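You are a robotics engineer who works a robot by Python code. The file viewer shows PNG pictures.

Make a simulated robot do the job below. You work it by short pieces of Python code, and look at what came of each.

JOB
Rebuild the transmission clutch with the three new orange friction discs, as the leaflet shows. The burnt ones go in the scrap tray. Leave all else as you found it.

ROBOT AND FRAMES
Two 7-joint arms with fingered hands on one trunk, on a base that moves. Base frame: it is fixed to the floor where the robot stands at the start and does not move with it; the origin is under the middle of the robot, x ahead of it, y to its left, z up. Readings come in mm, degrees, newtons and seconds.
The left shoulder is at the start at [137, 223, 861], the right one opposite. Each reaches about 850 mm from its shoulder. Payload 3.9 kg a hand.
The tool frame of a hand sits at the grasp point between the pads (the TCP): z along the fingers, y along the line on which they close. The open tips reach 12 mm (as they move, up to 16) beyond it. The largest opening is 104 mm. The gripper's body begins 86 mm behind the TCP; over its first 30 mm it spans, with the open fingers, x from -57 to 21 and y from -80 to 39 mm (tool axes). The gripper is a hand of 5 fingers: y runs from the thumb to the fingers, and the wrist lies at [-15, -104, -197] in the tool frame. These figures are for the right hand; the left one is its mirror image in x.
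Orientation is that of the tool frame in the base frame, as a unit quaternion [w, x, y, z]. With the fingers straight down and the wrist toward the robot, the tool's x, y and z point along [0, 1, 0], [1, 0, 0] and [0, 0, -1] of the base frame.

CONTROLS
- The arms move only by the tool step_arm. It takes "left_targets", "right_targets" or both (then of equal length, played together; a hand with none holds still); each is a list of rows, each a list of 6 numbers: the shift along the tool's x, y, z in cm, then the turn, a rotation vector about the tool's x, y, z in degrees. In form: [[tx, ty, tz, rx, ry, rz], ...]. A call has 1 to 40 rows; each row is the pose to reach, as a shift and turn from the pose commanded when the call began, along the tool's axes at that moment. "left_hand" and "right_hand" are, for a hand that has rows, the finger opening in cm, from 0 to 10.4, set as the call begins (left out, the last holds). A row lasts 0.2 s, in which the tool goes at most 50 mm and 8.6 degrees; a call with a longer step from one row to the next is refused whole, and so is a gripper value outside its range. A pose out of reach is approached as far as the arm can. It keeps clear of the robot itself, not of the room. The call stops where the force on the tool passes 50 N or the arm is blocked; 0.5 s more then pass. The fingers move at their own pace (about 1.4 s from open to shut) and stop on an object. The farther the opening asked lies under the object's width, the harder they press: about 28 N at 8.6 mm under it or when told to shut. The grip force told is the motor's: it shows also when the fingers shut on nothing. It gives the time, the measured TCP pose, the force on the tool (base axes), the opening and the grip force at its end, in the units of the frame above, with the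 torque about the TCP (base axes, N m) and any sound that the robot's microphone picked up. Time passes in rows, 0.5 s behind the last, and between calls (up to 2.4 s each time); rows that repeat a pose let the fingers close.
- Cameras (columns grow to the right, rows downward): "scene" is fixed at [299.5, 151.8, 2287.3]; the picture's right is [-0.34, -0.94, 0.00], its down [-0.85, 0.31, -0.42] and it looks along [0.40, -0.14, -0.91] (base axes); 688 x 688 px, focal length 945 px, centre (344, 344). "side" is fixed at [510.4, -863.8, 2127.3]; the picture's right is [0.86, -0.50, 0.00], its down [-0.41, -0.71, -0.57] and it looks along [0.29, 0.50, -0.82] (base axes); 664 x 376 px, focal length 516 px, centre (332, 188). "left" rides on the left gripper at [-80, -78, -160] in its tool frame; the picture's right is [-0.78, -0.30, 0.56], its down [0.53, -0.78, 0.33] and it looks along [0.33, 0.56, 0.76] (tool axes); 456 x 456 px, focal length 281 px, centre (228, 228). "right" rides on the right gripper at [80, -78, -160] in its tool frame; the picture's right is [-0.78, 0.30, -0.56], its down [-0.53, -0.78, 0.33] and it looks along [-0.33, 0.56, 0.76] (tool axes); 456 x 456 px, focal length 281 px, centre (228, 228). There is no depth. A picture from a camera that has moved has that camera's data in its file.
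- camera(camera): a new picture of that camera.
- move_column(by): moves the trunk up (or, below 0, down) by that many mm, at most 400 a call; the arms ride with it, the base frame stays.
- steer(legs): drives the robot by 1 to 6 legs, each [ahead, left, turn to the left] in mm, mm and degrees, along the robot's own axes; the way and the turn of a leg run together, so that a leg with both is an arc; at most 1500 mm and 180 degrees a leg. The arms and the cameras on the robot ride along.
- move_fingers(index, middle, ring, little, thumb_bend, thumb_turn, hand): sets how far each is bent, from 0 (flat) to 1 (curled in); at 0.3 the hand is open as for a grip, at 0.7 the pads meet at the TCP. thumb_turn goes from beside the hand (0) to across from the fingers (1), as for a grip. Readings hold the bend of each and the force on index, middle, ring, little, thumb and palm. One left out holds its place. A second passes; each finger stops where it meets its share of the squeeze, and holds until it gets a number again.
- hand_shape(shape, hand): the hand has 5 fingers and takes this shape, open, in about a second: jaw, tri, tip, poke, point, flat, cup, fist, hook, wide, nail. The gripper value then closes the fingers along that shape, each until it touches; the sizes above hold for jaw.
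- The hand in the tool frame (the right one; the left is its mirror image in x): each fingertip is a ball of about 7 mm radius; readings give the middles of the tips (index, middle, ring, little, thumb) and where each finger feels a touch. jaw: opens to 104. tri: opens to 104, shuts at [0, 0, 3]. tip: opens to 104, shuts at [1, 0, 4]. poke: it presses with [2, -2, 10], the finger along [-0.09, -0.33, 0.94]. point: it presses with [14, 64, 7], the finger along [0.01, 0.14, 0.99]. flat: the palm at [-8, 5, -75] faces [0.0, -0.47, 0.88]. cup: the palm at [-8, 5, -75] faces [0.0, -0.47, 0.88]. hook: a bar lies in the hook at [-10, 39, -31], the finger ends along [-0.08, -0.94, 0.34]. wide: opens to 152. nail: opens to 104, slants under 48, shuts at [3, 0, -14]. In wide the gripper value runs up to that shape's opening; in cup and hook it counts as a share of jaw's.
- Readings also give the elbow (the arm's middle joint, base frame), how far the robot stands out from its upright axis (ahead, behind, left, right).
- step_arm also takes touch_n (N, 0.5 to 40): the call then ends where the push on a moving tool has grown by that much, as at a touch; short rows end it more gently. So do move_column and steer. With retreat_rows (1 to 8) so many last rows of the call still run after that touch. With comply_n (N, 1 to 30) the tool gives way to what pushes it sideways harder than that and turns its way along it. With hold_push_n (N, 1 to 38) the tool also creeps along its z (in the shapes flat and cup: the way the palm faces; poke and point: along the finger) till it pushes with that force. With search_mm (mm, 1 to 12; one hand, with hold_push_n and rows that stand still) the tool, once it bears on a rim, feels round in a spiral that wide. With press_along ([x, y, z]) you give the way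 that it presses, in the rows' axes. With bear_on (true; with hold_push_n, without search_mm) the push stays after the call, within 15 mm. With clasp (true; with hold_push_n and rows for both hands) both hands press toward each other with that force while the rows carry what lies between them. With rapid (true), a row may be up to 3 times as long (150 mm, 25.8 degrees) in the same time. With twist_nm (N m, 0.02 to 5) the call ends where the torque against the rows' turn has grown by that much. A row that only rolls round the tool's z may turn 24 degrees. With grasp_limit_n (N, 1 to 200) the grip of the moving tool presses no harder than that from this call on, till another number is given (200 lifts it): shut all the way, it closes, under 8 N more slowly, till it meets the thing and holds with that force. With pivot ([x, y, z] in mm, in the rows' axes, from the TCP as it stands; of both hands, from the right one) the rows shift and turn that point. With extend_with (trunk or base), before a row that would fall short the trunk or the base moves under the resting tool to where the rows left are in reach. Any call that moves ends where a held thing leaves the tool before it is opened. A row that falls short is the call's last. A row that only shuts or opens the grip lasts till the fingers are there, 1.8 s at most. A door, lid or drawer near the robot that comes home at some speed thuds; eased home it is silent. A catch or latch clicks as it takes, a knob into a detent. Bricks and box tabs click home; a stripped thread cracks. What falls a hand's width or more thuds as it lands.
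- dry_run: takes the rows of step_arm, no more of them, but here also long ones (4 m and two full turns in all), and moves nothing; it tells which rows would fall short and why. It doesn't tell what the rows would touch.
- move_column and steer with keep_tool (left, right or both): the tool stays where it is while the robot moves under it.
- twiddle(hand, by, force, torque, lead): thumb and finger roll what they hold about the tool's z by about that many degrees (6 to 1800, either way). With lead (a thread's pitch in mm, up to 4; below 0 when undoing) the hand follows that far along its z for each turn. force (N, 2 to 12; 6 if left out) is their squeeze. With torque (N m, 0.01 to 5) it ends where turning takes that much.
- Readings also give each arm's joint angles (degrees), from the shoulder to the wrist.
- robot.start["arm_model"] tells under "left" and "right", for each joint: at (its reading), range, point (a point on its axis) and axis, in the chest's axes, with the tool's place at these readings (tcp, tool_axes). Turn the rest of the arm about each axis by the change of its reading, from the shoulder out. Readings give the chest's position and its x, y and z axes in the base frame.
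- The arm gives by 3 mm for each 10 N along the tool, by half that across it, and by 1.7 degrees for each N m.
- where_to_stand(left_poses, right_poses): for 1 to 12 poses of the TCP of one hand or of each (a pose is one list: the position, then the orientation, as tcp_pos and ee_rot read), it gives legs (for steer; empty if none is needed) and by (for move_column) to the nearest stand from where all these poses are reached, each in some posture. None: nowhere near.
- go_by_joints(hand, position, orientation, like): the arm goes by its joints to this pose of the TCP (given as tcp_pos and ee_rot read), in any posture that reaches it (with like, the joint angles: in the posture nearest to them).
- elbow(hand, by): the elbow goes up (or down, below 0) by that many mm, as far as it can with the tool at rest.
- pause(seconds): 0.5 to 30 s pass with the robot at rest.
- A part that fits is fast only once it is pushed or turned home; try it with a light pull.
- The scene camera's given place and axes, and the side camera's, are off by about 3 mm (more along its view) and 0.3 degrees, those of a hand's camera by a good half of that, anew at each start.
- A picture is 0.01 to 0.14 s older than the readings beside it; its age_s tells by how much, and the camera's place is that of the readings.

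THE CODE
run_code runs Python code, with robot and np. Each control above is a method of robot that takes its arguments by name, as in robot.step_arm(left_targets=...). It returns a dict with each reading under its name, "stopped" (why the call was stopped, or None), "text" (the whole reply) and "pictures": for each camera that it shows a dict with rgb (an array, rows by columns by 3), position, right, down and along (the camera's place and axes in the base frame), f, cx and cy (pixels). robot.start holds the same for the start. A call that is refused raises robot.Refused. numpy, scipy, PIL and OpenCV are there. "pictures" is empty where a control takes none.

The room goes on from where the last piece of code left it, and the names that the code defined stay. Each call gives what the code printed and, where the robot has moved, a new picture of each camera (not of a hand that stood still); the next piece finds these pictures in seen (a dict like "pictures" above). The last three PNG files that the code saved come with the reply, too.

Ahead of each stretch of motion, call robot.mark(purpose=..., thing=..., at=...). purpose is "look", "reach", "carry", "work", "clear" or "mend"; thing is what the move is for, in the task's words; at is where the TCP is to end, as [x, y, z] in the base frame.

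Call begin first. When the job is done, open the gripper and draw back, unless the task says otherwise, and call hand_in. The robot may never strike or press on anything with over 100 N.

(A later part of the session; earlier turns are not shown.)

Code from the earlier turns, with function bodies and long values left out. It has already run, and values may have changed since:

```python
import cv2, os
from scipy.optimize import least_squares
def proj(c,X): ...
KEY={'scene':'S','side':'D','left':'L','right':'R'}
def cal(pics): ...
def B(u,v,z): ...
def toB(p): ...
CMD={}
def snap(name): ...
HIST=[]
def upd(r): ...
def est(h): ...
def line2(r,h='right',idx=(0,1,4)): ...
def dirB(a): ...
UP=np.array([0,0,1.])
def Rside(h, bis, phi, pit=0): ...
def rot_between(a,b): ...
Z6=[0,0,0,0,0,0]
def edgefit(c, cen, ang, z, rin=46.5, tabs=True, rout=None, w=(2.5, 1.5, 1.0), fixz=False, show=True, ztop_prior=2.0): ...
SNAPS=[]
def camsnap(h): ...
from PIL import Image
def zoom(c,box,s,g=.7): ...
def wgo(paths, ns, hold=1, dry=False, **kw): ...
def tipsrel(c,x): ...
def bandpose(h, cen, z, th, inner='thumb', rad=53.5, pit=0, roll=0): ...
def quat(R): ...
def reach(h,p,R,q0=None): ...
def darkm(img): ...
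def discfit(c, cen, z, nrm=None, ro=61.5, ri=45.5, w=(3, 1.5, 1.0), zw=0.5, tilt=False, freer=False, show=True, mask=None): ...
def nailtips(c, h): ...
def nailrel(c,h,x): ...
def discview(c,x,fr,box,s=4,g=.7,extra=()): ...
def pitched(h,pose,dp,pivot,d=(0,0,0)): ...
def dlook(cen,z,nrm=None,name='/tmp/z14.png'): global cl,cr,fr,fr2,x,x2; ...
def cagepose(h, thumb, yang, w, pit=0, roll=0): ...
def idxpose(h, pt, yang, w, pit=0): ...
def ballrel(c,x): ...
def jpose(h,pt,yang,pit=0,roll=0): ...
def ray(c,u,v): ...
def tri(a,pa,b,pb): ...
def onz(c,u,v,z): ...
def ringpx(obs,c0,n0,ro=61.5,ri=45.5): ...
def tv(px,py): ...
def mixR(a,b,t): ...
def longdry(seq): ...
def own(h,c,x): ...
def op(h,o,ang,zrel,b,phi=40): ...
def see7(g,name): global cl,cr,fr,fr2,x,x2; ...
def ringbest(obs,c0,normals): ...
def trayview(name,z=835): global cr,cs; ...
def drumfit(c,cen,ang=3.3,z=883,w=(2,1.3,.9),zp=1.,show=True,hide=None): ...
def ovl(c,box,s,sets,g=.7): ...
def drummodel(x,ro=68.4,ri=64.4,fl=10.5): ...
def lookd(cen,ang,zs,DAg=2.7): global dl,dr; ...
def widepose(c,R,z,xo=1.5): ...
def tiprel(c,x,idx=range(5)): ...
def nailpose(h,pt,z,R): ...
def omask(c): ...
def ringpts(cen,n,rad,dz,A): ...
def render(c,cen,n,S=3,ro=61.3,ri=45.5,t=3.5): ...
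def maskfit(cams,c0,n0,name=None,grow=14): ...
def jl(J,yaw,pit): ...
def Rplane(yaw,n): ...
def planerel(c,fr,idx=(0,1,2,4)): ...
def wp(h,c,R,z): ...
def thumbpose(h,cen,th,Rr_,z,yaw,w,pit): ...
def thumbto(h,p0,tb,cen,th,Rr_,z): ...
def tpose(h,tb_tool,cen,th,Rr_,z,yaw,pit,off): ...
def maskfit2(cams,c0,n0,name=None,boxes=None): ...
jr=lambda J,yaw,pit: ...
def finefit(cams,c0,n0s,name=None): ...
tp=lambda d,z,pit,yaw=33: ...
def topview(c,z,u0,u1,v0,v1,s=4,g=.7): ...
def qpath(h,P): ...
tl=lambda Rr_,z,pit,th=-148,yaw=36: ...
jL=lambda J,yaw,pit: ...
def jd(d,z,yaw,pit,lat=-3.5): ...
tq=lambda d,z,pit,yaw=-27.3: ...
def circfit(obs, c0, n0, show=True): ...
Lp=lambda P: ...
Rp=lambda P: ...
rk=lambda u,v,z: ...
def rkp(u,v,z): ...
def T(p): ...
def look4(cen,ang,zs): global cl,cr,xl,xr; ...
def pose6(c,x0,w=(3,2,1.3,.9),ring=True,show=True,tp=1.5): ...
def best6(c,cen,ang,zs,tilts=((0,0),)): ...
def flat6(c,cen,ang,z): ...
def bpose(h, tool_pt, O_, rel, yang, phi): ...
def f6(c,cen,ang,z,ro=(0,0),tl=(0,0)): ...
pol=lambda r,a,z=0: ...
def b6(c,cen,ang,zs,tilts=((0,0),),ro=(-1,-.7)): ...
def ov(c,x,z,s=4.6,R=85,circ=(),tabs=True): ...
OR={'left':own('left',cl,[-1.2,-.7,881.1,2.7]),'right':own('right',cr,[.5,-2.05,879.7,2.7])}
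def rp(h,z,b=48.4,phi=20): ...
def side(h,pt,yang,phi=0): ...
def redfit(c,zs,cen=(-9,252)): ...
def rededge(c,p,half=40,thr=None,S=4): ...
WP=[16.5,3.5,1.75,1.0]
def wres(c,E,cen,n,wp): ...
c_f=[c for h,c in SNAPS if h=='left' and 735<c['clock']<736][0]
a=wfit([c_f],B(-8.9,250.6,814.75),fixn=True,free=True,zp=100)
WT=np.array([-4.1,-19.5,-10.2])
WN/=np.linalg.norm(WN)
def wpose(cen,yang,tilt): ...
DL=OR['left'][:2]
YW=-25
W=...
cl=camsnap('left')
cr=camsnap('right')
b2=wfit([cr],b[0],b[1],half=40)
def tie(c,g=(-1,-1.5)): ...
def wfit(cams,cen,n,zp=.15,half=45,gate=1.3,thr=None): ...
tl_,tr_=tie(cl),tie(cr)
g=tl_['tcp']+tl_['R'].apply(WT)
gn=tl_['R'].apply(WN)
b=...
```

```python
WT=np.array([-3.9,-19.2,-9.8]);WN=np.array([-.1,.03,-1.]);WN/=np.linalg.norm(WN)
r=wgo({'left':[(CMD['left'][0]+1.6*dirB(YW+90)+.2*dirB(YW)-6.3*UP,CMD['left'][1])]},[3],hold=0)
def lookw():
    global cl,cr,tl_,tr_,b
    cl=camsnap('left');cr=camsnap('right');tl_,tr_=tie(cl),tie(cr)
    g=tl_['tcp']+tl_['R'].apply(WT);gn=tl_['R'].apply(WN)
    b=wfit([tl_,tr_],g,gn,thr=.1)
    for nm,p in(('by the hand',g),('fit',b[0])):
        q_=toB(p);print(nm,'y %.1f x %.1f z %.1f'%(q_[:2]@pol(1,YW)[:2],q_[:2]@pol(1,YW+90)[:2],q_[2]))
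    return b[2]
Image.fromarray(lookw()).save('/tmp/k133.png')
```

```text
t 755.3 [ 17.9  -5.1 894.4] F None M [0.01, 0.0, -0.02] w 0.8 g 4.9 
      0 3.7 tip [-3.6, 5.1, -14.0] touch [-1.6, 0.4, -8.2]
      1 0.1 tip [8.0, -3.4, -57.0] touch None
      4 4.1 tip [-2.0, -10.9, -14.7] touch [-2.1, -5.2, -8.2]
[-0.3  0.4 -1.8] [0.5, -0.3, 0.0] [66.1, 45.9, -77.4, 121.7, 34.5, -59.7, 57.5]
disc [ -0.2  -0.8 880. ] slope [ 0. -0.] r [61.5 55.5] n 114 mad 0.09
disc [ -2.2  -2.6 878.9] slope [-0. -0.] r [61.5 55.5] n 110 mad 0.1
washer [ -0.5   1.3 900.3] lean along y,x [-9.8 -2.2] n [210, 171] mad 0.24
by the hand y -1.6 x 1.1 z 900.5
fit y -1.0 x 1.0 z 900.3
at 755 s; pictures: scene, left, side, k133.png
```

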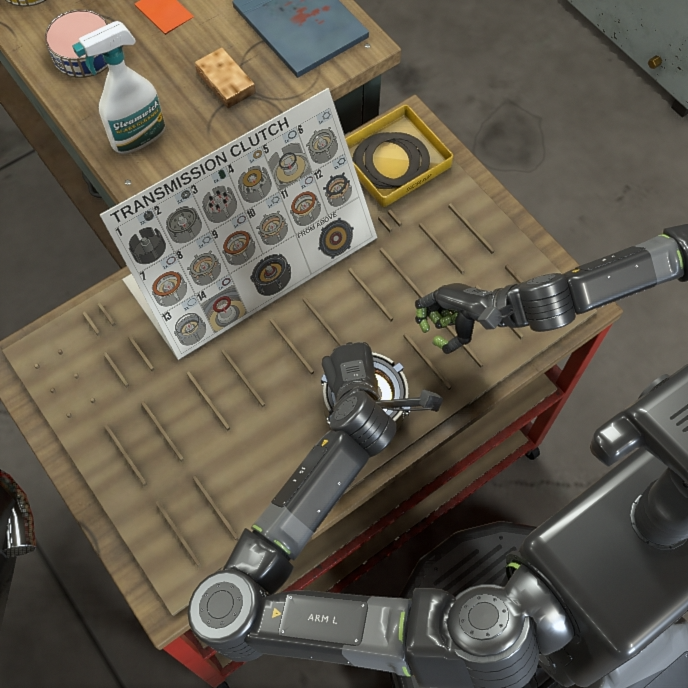

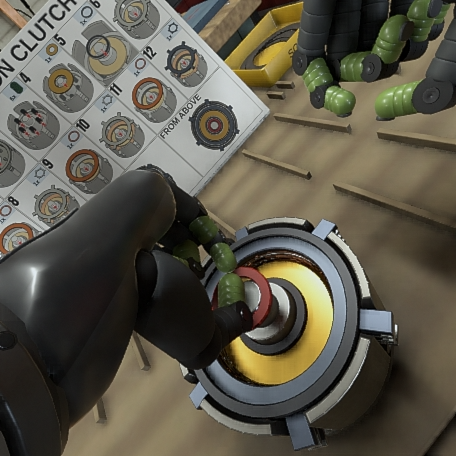

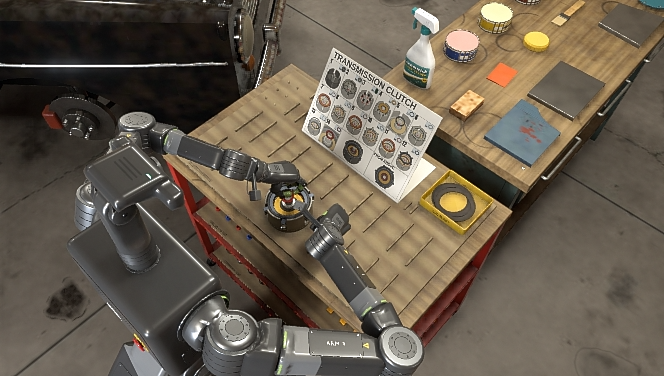

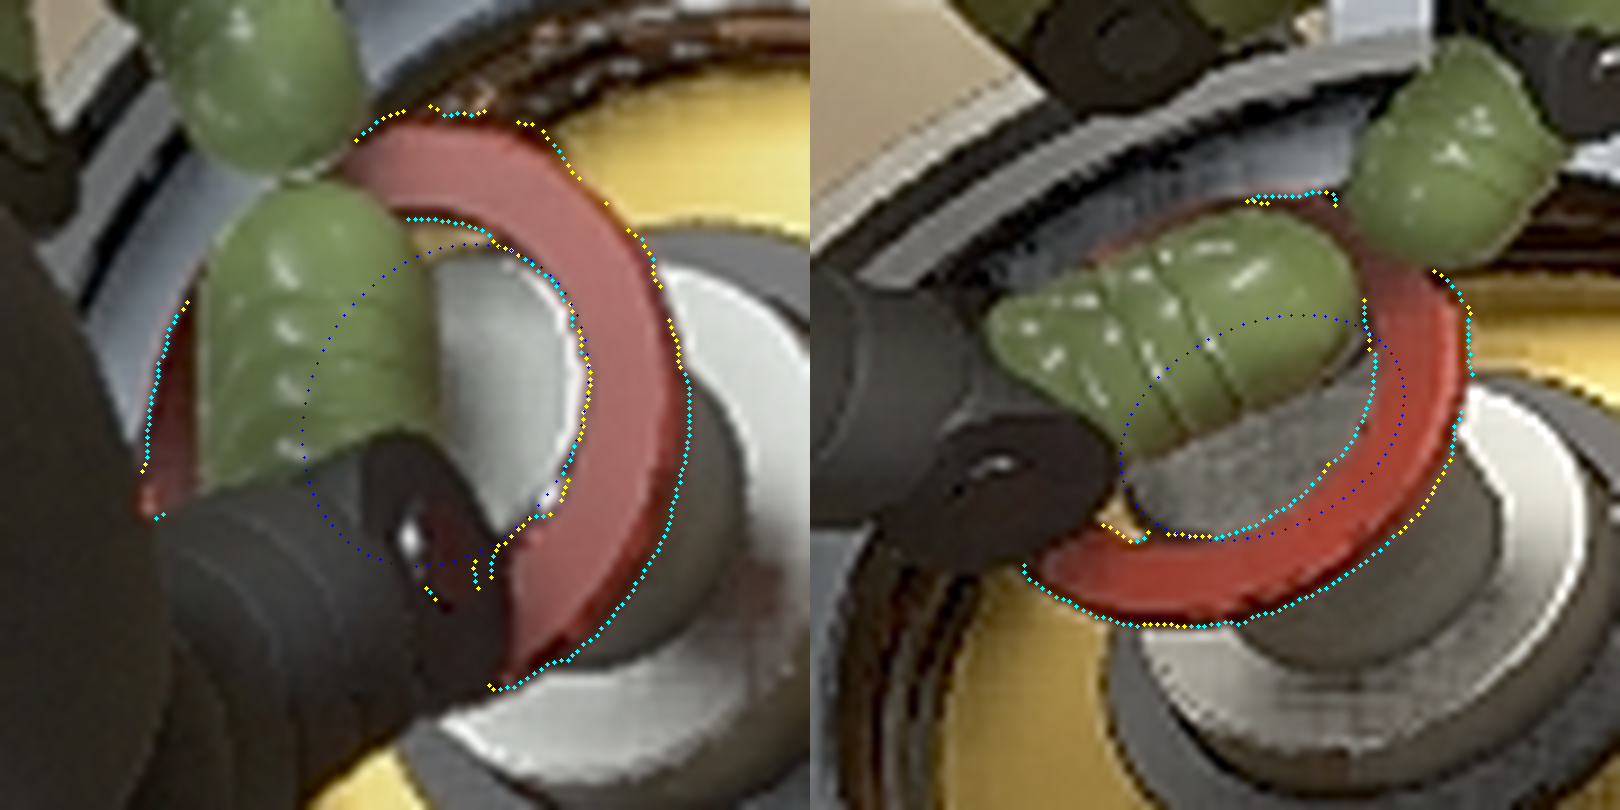

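```python
p,R=CMD['left'];ex,ey=dirB(YW+90),dirB(YW)
r=wgo({'left':[(p-.8*ex-2.4*UP,R),(p-.8*ex+1.5*ey-2.8*UP,R)]},[2,2],hold=0,touch_n=2)
Image.fromarray(lookw()).save('/tmp/k134.png')
```

```text
t 757.0 [ 17.9  -6.6 892.5] F None M [0.0, 0.01, -0.02] w 0.9 g 5.1 stopped in row 4 (left hand): the force on the tool changed by as much as was asked; the commanded pose now lies on the row's line, as far along as the tool got
      0 3.9 tip [-3.6, 5.1, -14.0] touch [-2.9, 0.2, -7.8]
      1 0.0 tip [8.0, -3.4, -57.0] touch None
      4 5.0 tip [-2.0, -10.9, -14.7] touch [-1.7, -5.6, -8.0]
[-1.3  0.3 -0.9] [-0.1, -0.8, -0.3] [65.9, 45.7, -77.5, 121.5, 34.3, -59.5, 57.5]
disc [ -0.4   0.  880.3] slope [ 0. -0.] r [61.5 55.5] n 114 mad 0.08
disc [ -2.2  -2.5 878.8] slope [-0. -0.] r [61.5 55.5] n 105 mad 0.09
washer [  0.3   0.9 898.4] lean along y,x [-11.   -5.1] n [215, 154] mad 0.21
by the hand y -0.9 x 0.9 z 898.5
fit y -0.1 x 0.9 z 898.4
at 757 s; pictures: scene, side, k134.png
```

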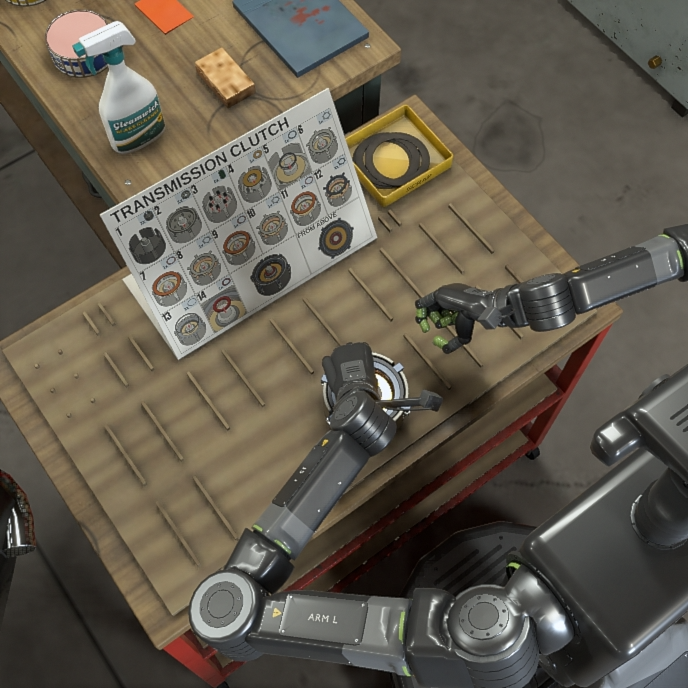

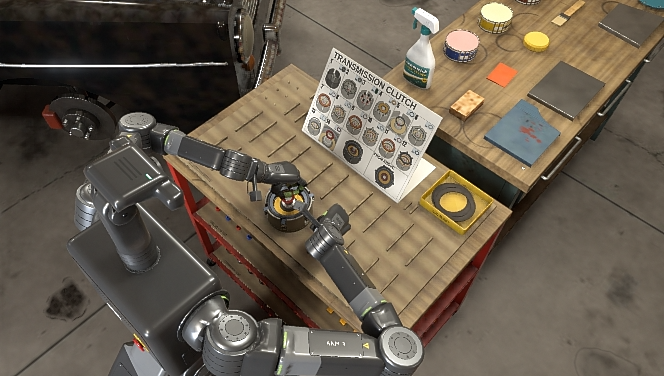

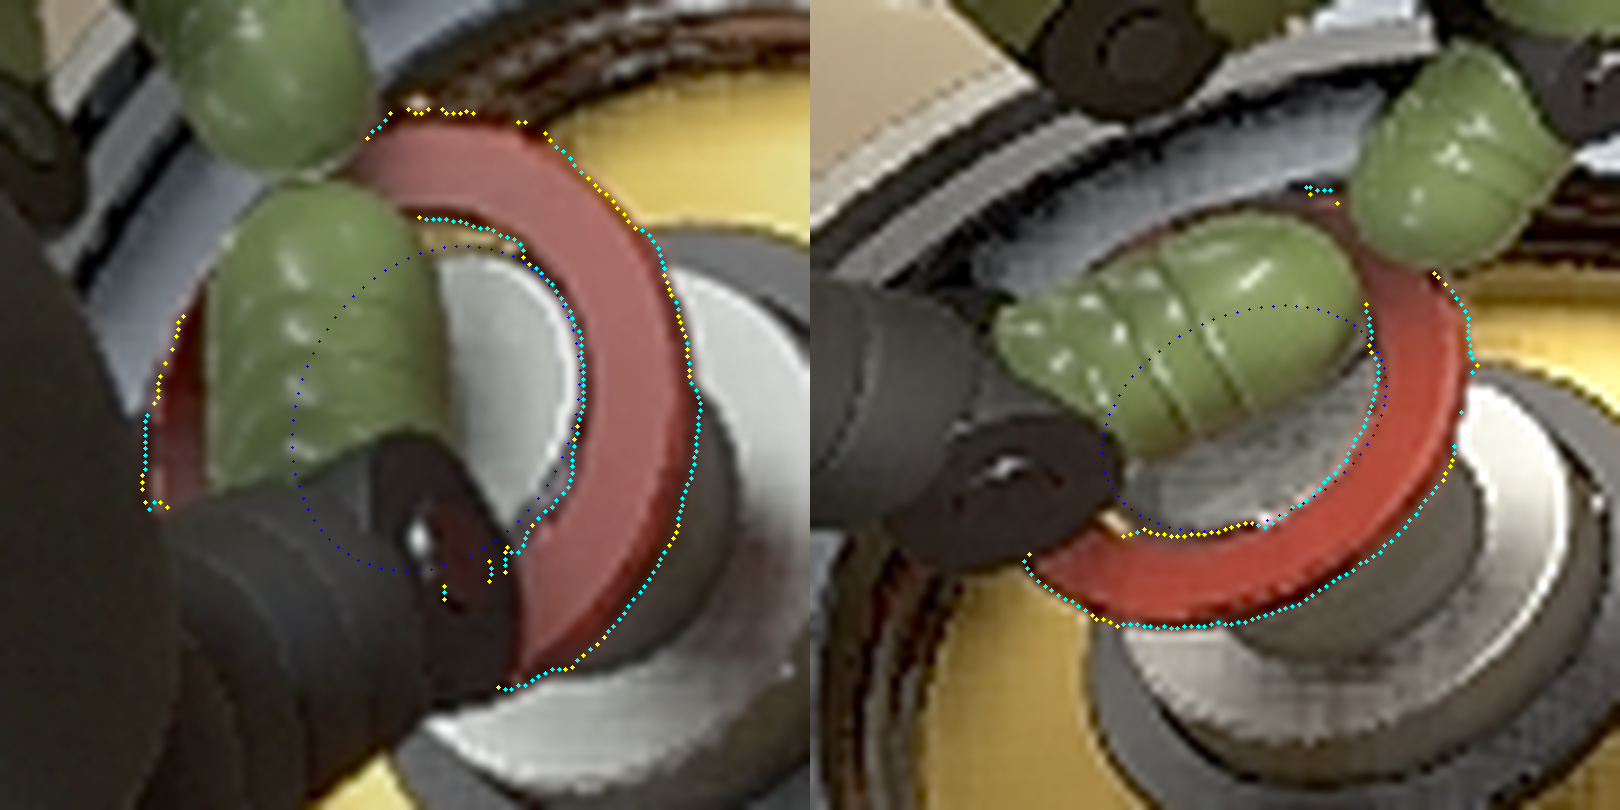

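```python
p,R=est('left')[0],CMD['left'][1];CMD['left']=(p+UP,R)
robot.mark(purpose='clear',thing='red washer',at=list(p+25*UP))
r=upd(robot.step_arm(left_targets=[Z6],left_hand=1.7));line2(r,'left');print(r.get('heard'))
cl=camsnap('left');cr=camsnap('right')
Image.fromarray(np.hstack([zoom(cl,(186,230,326,370),6),zoom(cr,(10,185,150,325),6)])).save('/tmp/k135.png')
```

```text
t 758.5 [ 18.3  -5.8 893.6] F [0.59, -0.17, 1.8] M [0.03, 0.06, -0.01] w 22.8 g 0.1 
      0 0.0 tip [-3.3, 15.8, -13.8] touch None
      1 0.0 tip [8.4, -4.0, -46.4] touch None
      4 3.2 tip [-1.4, -21.0, -16.1] touch [1.7, -22.7, -8.0]
None
at 759 s; pictures: scene, left, side, k135.png
```

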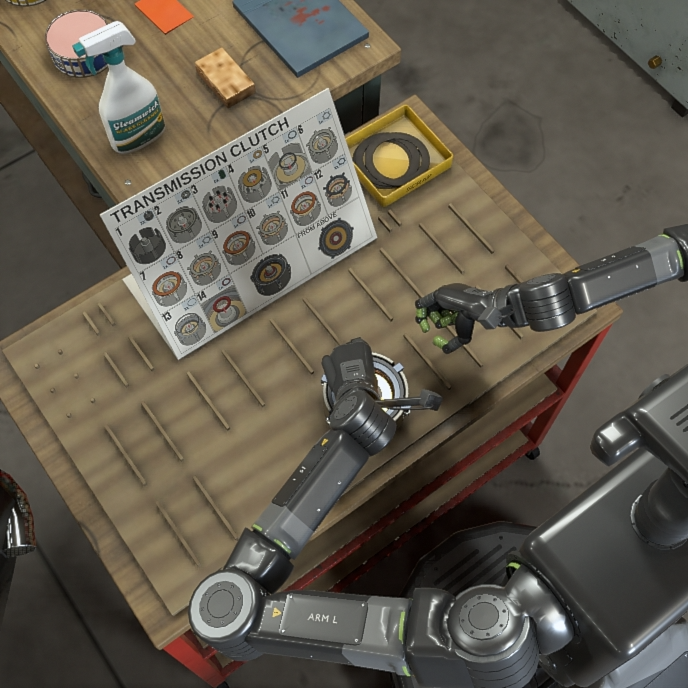

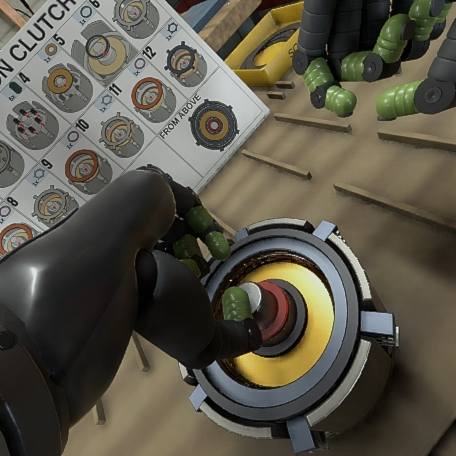

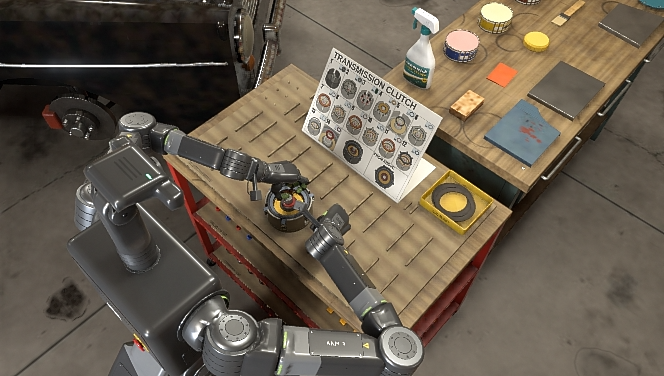

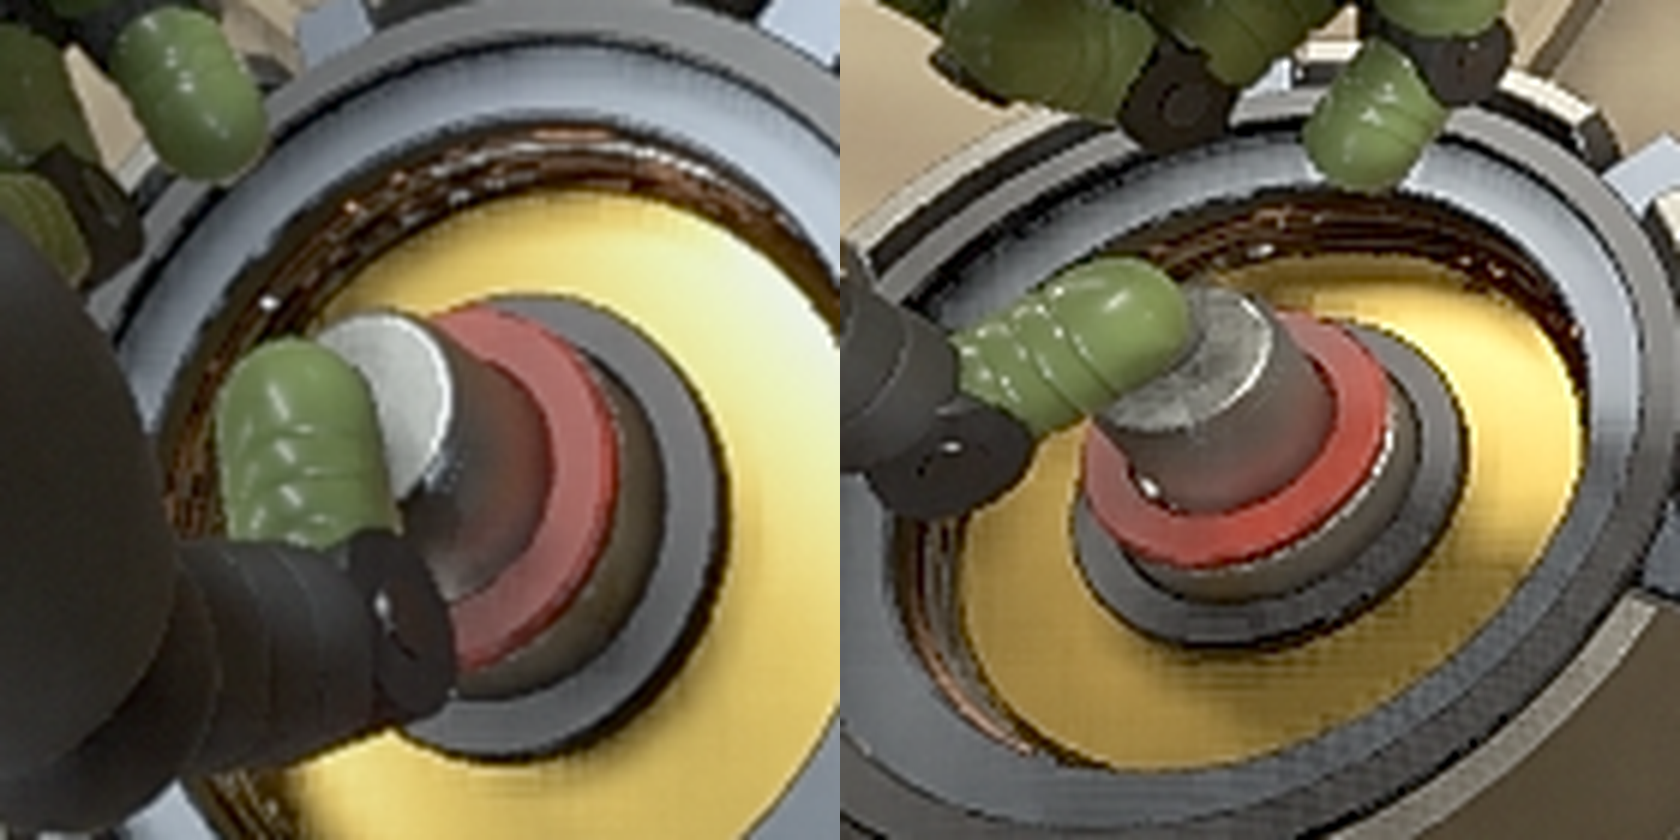

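```python
tl_,tr_=tie(cl),tie(cr)
b=wfit([tl_,tr_],B(0,0,876.8),UP,thr=.12,zp=.03)
W={'left':[(CMD['left'][0]+22*UP,CMD['left'][1]),side('left',(-5,70,950),-15,14),side('left',(-25,185,970),-8,28)],
   'right':[side('right',(-3,-134,920),0,33),side('right',(-12,-158,945),0,32),side('right',(-25,-190,970),0,30)]}
robot.mark(purpose='clear',thing='clutch drum',at=list(W['left'][-1][0]))
r=wgo({h:w[:1] for h,w in W.items()},[2],hold=0)
r=wgo({h:w[1:] for h,w in W.items()},[4,5],hold=0,left_hand=8,right_hand=8,grasp_limit_n=200)
cl=camsnap('left');cr=camsnap('right');cs=snap('scene');cd=snap('side')
Image.fromarray(np.hstack([topview(c,877,-90,90,-90,90,s=3.4,g=.65)[0] for c in(cl,cs,cr)])).save('/tmp/k136.png')
Image.fromarray(np.hstack([zoom(cs,(360,90,470,200),6),zoom(cd,(230,150,340,260),6)])).save('/tmp/k137.png')
```

```text
disc [ -0.8  -0.8 880. ] slope [ 0. -0.] r [61.5 55.5] n 111 mad 0.08
disc [ -2.2  -2.6 878.9] slope [-0. -0.] r [61.5 55.5] n 106 mad 0.09
washer [ -0.3   0.1 876.2] lean along y,x [-0.1  1.1] n [141, 148] mad 0.14
t760.1 
  r z922.2 F[-0.5  1.5  0.2] | I 0.0 [2.8, 14.0, -12.8] None | T 0.1 [3.3, -15.0, -15.0] None
  l z913.6 F[ 0.4  0.3 -1. ] | I 0.0 [-3.3, 15.8, -13.8] None | T 0.0 [-3.0, -17.5, -14.2] None
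left [-0.2 -0.1 -1.6] 18.4 0.1 [0.0, 0.1, 0.0, 0.1, 0.0, 0.0] [68.1, 45.8, -76.0, 122.7, 37.5, -61.8, 56.9]
right [-0.5  0.6  1.4] 14.0 0.1 [0.0, 0.1, 0.0, 0.1, 0.1, 0.0] [73.5, 50.0, -84.6, 125.7, 38.7, -54.7, 98.8]
t762.5 
  r z970.2 F[ 0.8 -0.4  0.3] | I 0.0 [0.1, 47.4, 3.2] None | T 0.0 [-0.4, -47.9, 2.8] None
  l z967.5 F[ 0.3  0.6 -0.1] | I 0.0 [0.2, 46.9, 3.9] None | T 0.1 [-0.3, -47.9, 2.2] None
left [-1.   2.5 -2.6] 80.3 0.1 [0.0, 0.0, 0.1, 0.1, 0.1, 0.0] [63.4, 83.4, -63.5, 119.9, 90.7, -44.0, 34.6]
right [-1.7  2.2  0.4] 80.4 0.0 [0.0, 0.0, 0.0, 0.0, 0.0, 0.0] [79.8, 61.2, -81.2, 133.0, 51.1, -57.1, 91.3]
at 763 s; pictures: scene, right, left, side, k136.png, k137.png
```

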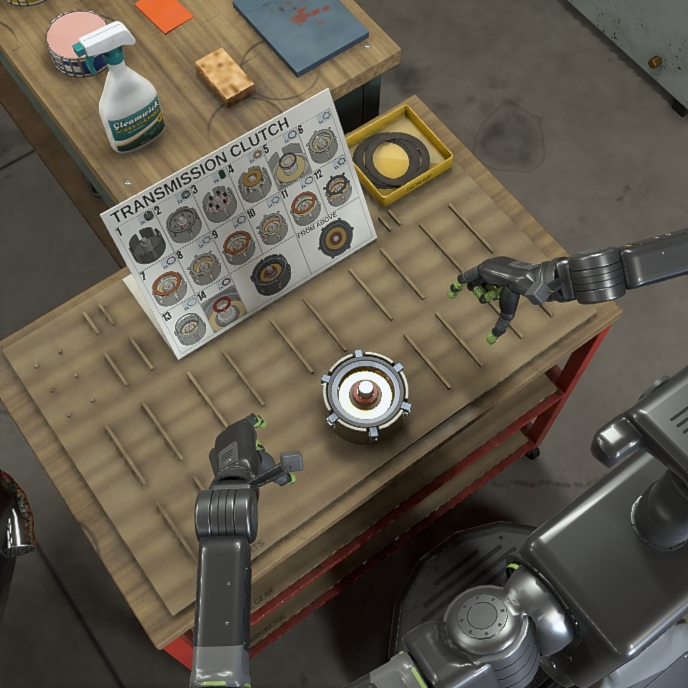

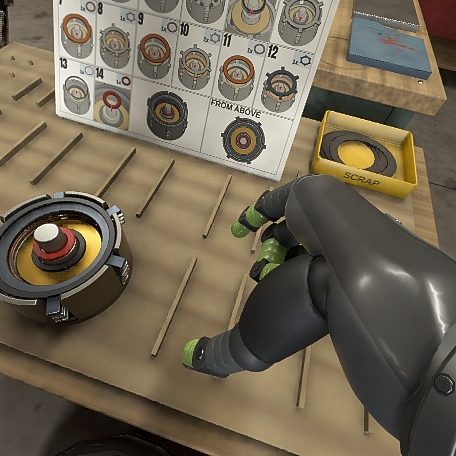

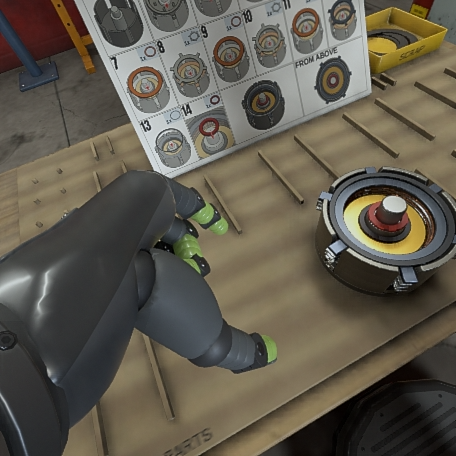

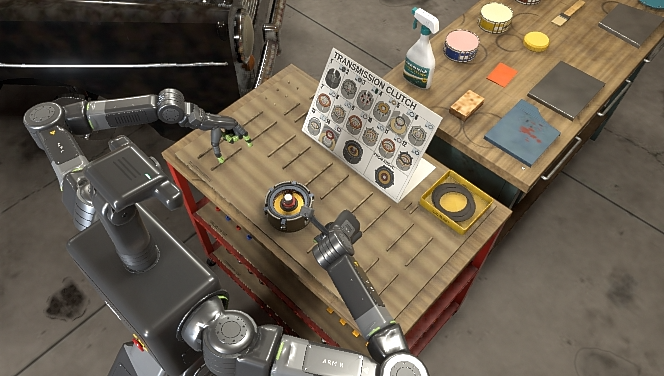

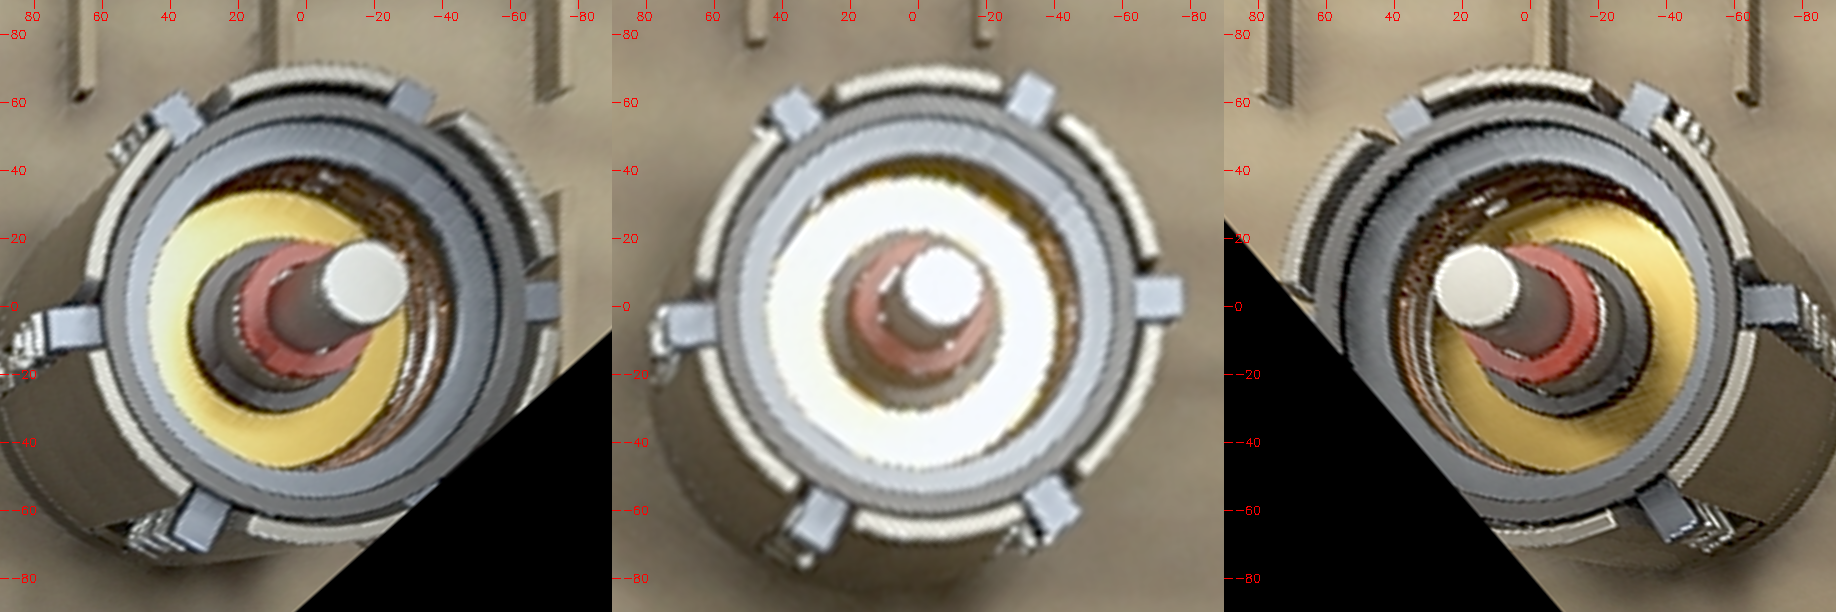

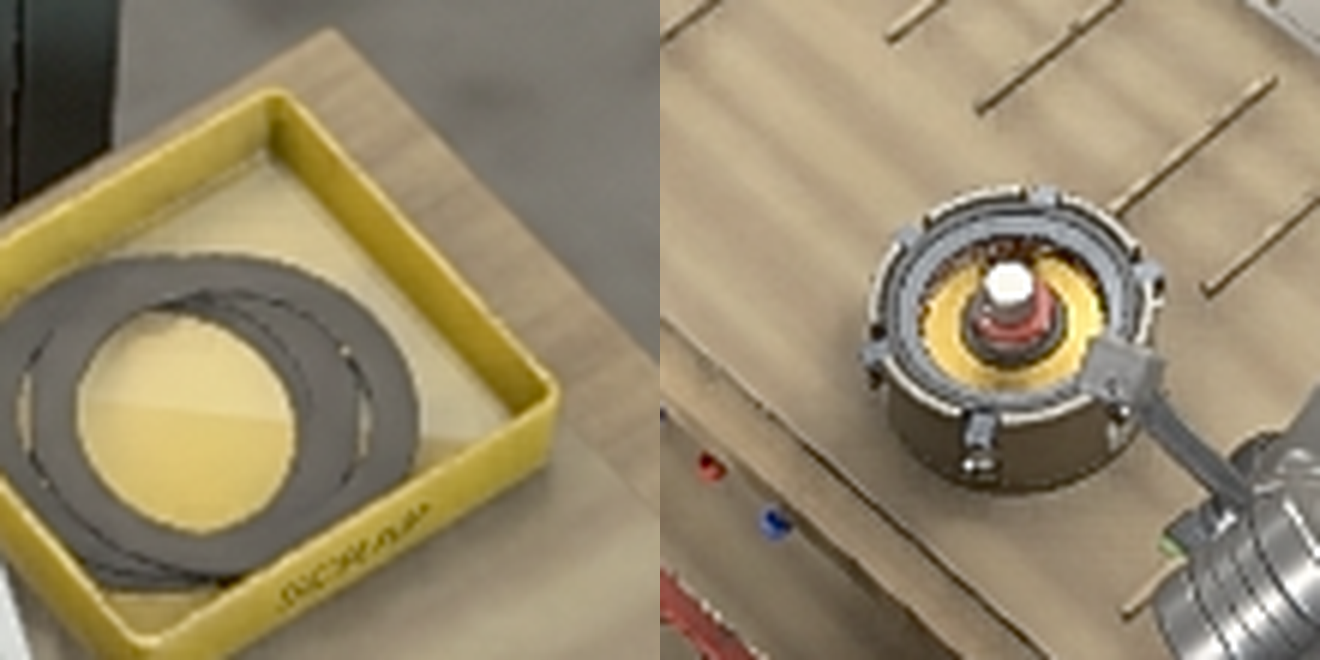

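```python
s0=robot.start['pictures']['scene']['rgb'];s1=robot.camera(camera='scene')['pictures']['scene']['rgb']
d0=robot.start['pictures']['side']['rgb'];d1=robot.camera(camera='side')['pictures']['side']['rgb']
Image.fromarray(np.hstack([s0,s1])).save('/tmp/k138.png')
Image.fromarray(np.vstack([np.hstack([d0,d1]),np.hstack([np.array(Image.fromarray(a[110:280,200:500]).resize((664,376),Image.LANCZOS)) for a in(d0,d1)])])).save('/tmp/k139.png')
for c in(cl,cr):
    d=drumfit(c,(-1,-1.5),2.7,883,zp=10);x,_=discfit(c,d[:2],d[2]-3.7,ro=61.5,ri=55.5,w=(2,1.3,.7),zw=.05,tilt=True);print('ring top minus rim %.1f'%(x[2]-d[2]))
Image.fromarray(zoom(cr,(300,100,430,210),8)).save('/tmp/k140.png')
```

```text
drum [ -1.6  -1.5 881.6   2.7] n 77 mad 0.15
disc [ -1.4  -1.5 878.9] slope [-0.3 -0.1] r [61.5 55.5] n 122 mad 0.07
ring top minus rim -2.6
drum [ -1.9  -0.3 881.4   2.8] n 71 mad 0.16
disc [ -2.1  -0.5 878.9] slope [-0.4  0.1] r [61.5 55.5] n 104 mad 0.08
ring top minus rim -2.5
at 763 s; pictures: k138.png, k139.png, k140.png
```

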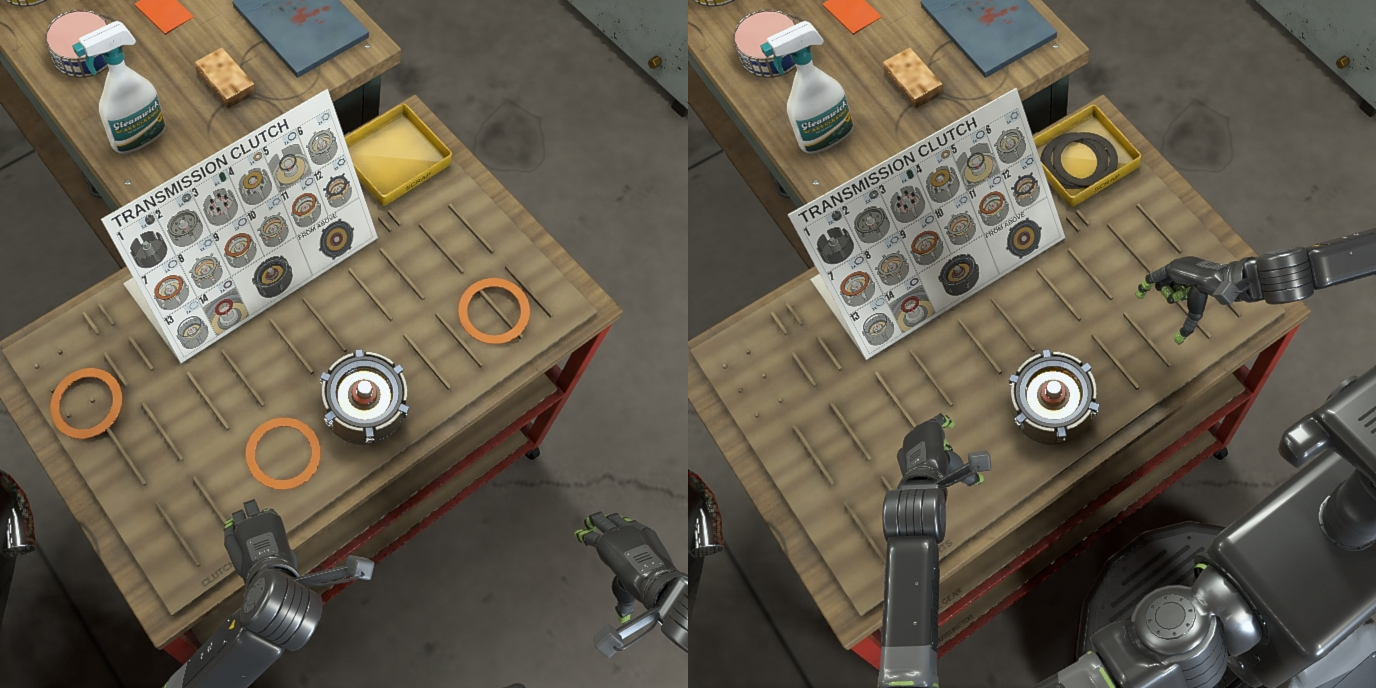

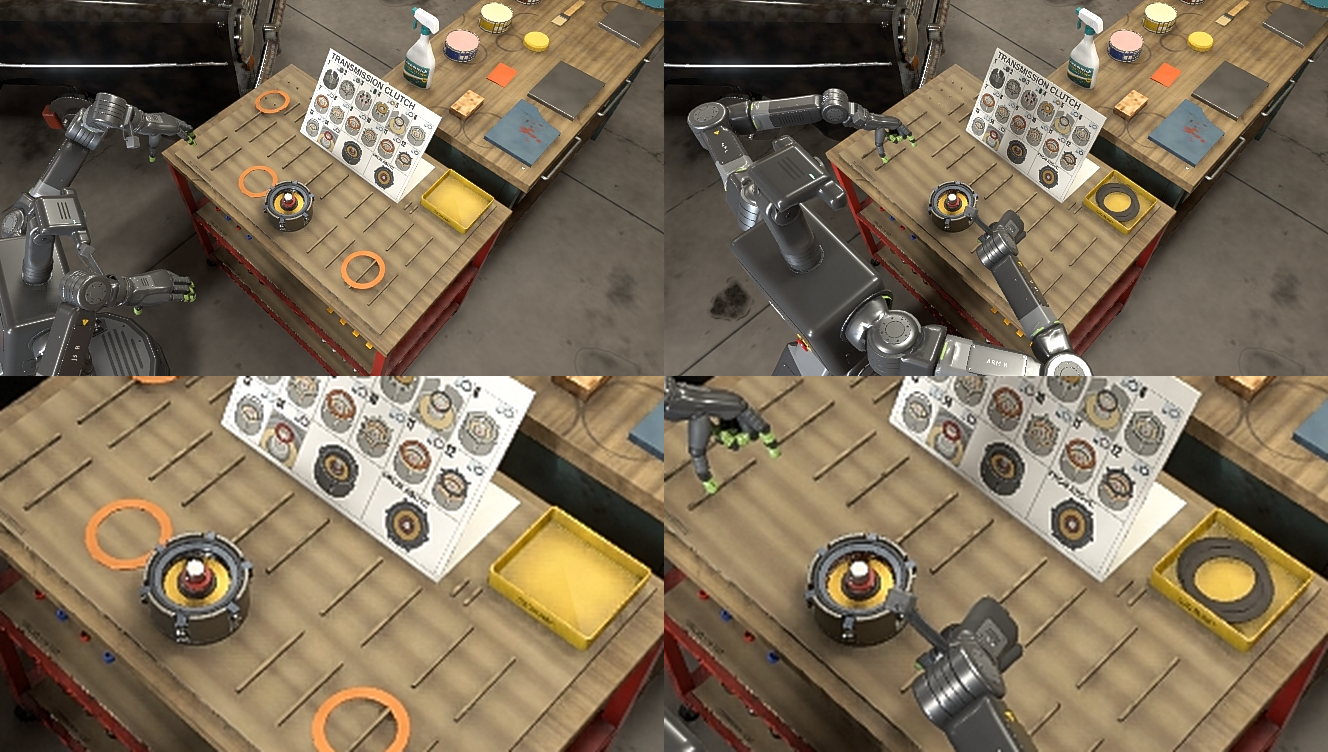

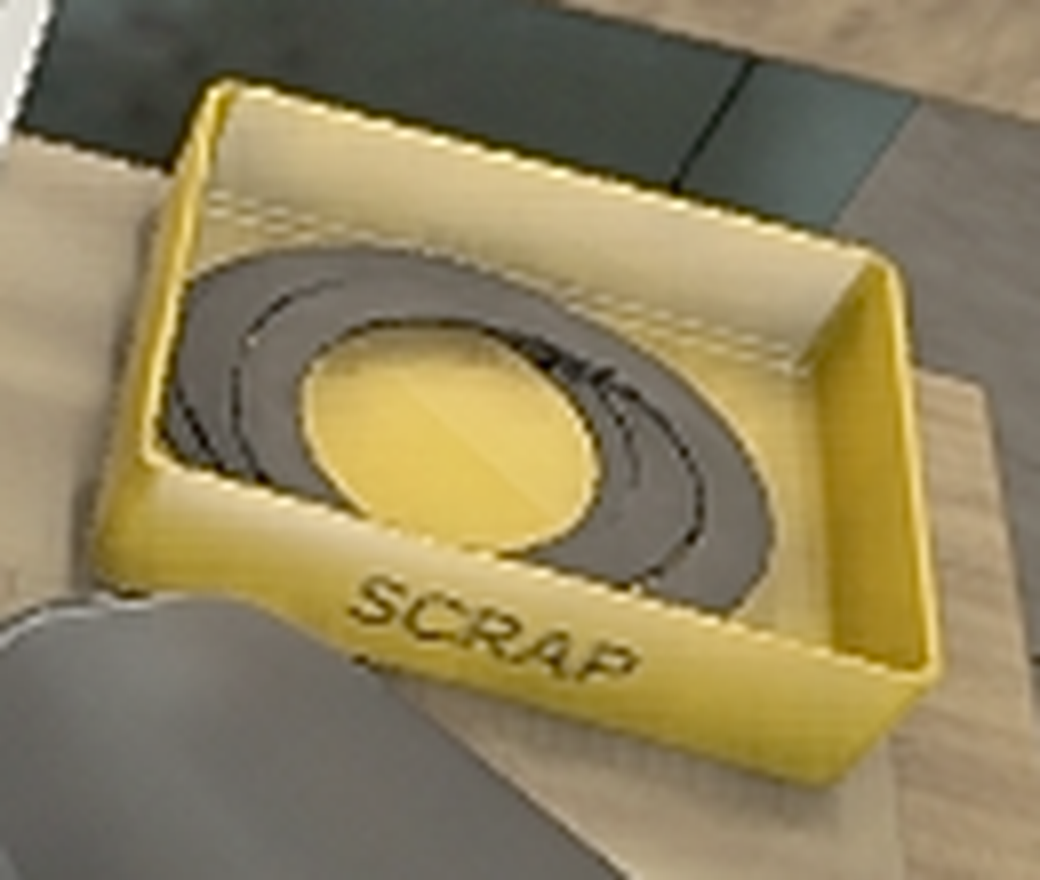

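```python
import io,contextlib
def rr_(c,z0=879.3):
    buf=io.StringIO()
    with contextlib.redirect_stdout(buf):
        x,_=discfit(c,(-1.2,-1.4),z0,ro=61.5,ri=55.5,w=(2.5,1.3,.7),zw=.05,tilt=False);d=drumfit(c,x[:2],2.7,883,zp=10)
        e=edgefit(c,x[:2]+[-.8,-.8],3,875,ztop_prior=10)
    return 'ring %.1f rim %.1f plate %.1f | ring-rim %.1f ring-plate %.1f | ring-drum du,dv %.1f %.1f'%(x[2],d[2],e[2],x[2]-d[2],x[2]-e[2],x[0]-d[0],x[1]-d[1])
last=None
for h,c in SNAPS:
    if c['clock']>726 and (h,c['clock'])!=last and np.linalg.norm(toB(c['tcp'])[:2])<200:
        last=(h,c['clock'])
        try: print(c['clock'],h,rr_(c))
        except Exception as e: print(c['clock'],h,'no fit')
print([(r_['clock'],r_['heard']) for r_ in HIST if r_.get('heard')])
st=cal(robot.start['pictures'])
for nm in('scene','side'):
    print(nm,'start',rr_(st[KEY[nm]]));print(nm,'now  ',rr_(snap(nm)))
```

```text
726.3 left ring 881.1 rim 883.1 plate 874.9 | ring-rim -2.0 ring-plate 6.2 | ring-drum du,dv 0.6 -0.2
726.3 right ring 879.9 rim 881.9 plate 874.9 | ring-rim -2.1 ring-plate 4.9 | ring-drum du,dv 0.6 0.2
727.5 left ring 880.6 rim 882.6 plate 874.8 | ring-rim -2.0 ring-plate 5.8 | ring-drum du,dv 0.8 -0.2
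727.5 right ring 880.5 rim 882.9 plate 875.4 | ring-rim -2.4 ring-plate 5.1 | ring-drum du,dv 1.0 0.1
729.9 left ring 879.6 rim 882.6 plate 874.6 | ring-rim -3.0 ring-plate 5.0 | ring-drum du,dv 0.4 -0.2
729.9 right ring 879.4 rim 883.0 plate 874.6 | ring-rim -3.6 ring-plate 4.8 | ring-drum du,dv 0.6 0.3
735.6 right ring 879.6 rim 883.3 plate 875.0 | ring-rim -3.7 ring-plate 4.6 | ring-drum du,dv -0.1 -0.8
737.2 right ring 879.4 rim 883.3 plate 875.0 | ring-rim -3.9 ring-plate 4.4 | ring-drum du,dv -0.1 -0.8
741.1 right ring 878.9 rim 882.8 plate 877.4 | ring-rim -3.9 ring-plate 1.5 | ring-drum du,dv 0.0 -0.8
745.6 right ring 879.9 rim 883.1 plate 874.6 | ring-rim -3.2 ring-plate 5.3 | ring-drum du,dv 0.2 0.3
754.2 left ring 879.5 rim 882.5 plate 874.3 | ring-rim -3.0 ring-plate 5.1 | ring-drum du,dv 0.4 -0.1
754.2 right ring 879.0 rim 882.0 plate 872.9 | ring-rim -3.0 ring-plate 6.1 | ring-drum du,dv -0.1 0.3
755.3 left ring 880.0 rim 883.3 plate 874.9 | ring-rim -3.3 ring-plate 5.1 | ring-drum du,dv 0.5 -0.0
755.3 right ring 878.9 rim 881.8 plate 873.3 | ring-rim -2.9 ring-plate 5.6 | ring-drum du,dv -0.0 0.3
757.0 left ring 880.3 rim 883.3 plate 875.1 | ring-rim -3.0 ring-plate 5.1 | ring-drum du,dv 0.4 0.0
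757.0 right ring 878.8 rim 881.9 plate 872.7 | ring-rim -3.1 ring-plate 6.2 | ring-drum du,dv 0.0 0.3
758.5 left ring 880.0 rim 883.0 plate 874.9 | ring-rim -3.0 ring-plate 5.1 | ring-drum du,dv 0.5 0.1
758.5 right ring 878.9 rim 881.9 plate 872.9 | ring-rim -3.0 ring-plate 6.1 | ring-drum du,dv 0.1 0.3
762.5 left ring 879.1 rim 881.6 plate 874.8 | ring-rim -2.5 ring-plate 4.3 | ring-drum du,dv 0.1 0.1
762.5 right ring 879.3 rim 881.4 plate 873.0 | ring-rim -2.0 ring-plate 6.3 | ring-drum du,dv -0.3 -0.5
[(113.3, 'pop'), (729.9, 'snap')]
scene start ring 877.7 rim 880.0 plate 874.0 | ring-rim -2.3 ring-plate 3.7 | ring-drum du,dv -0.1 -0.0
scene now   ring 878.6 rim 881.1 plate 874.8 | ring-rim -2.5 ring-plate 3.8 | ring-drum du,dv -0.0 -0.0
side start ring 877.1 rim 882.5 plate 861.9 | ring-rim -5.4 ring-plate 15.1 | ring-drum du,dv 0.6 0.9
side now   ring 875.5 rim 883.1 plate 854.8 | ring-rim -7.6 ring-plate 20.7 | ring-drum du,dv 1.7 2.0
at 763 s; pictures: none, as the robot has not moved
```

Request:
hand_in()

```text
Handed in.
```

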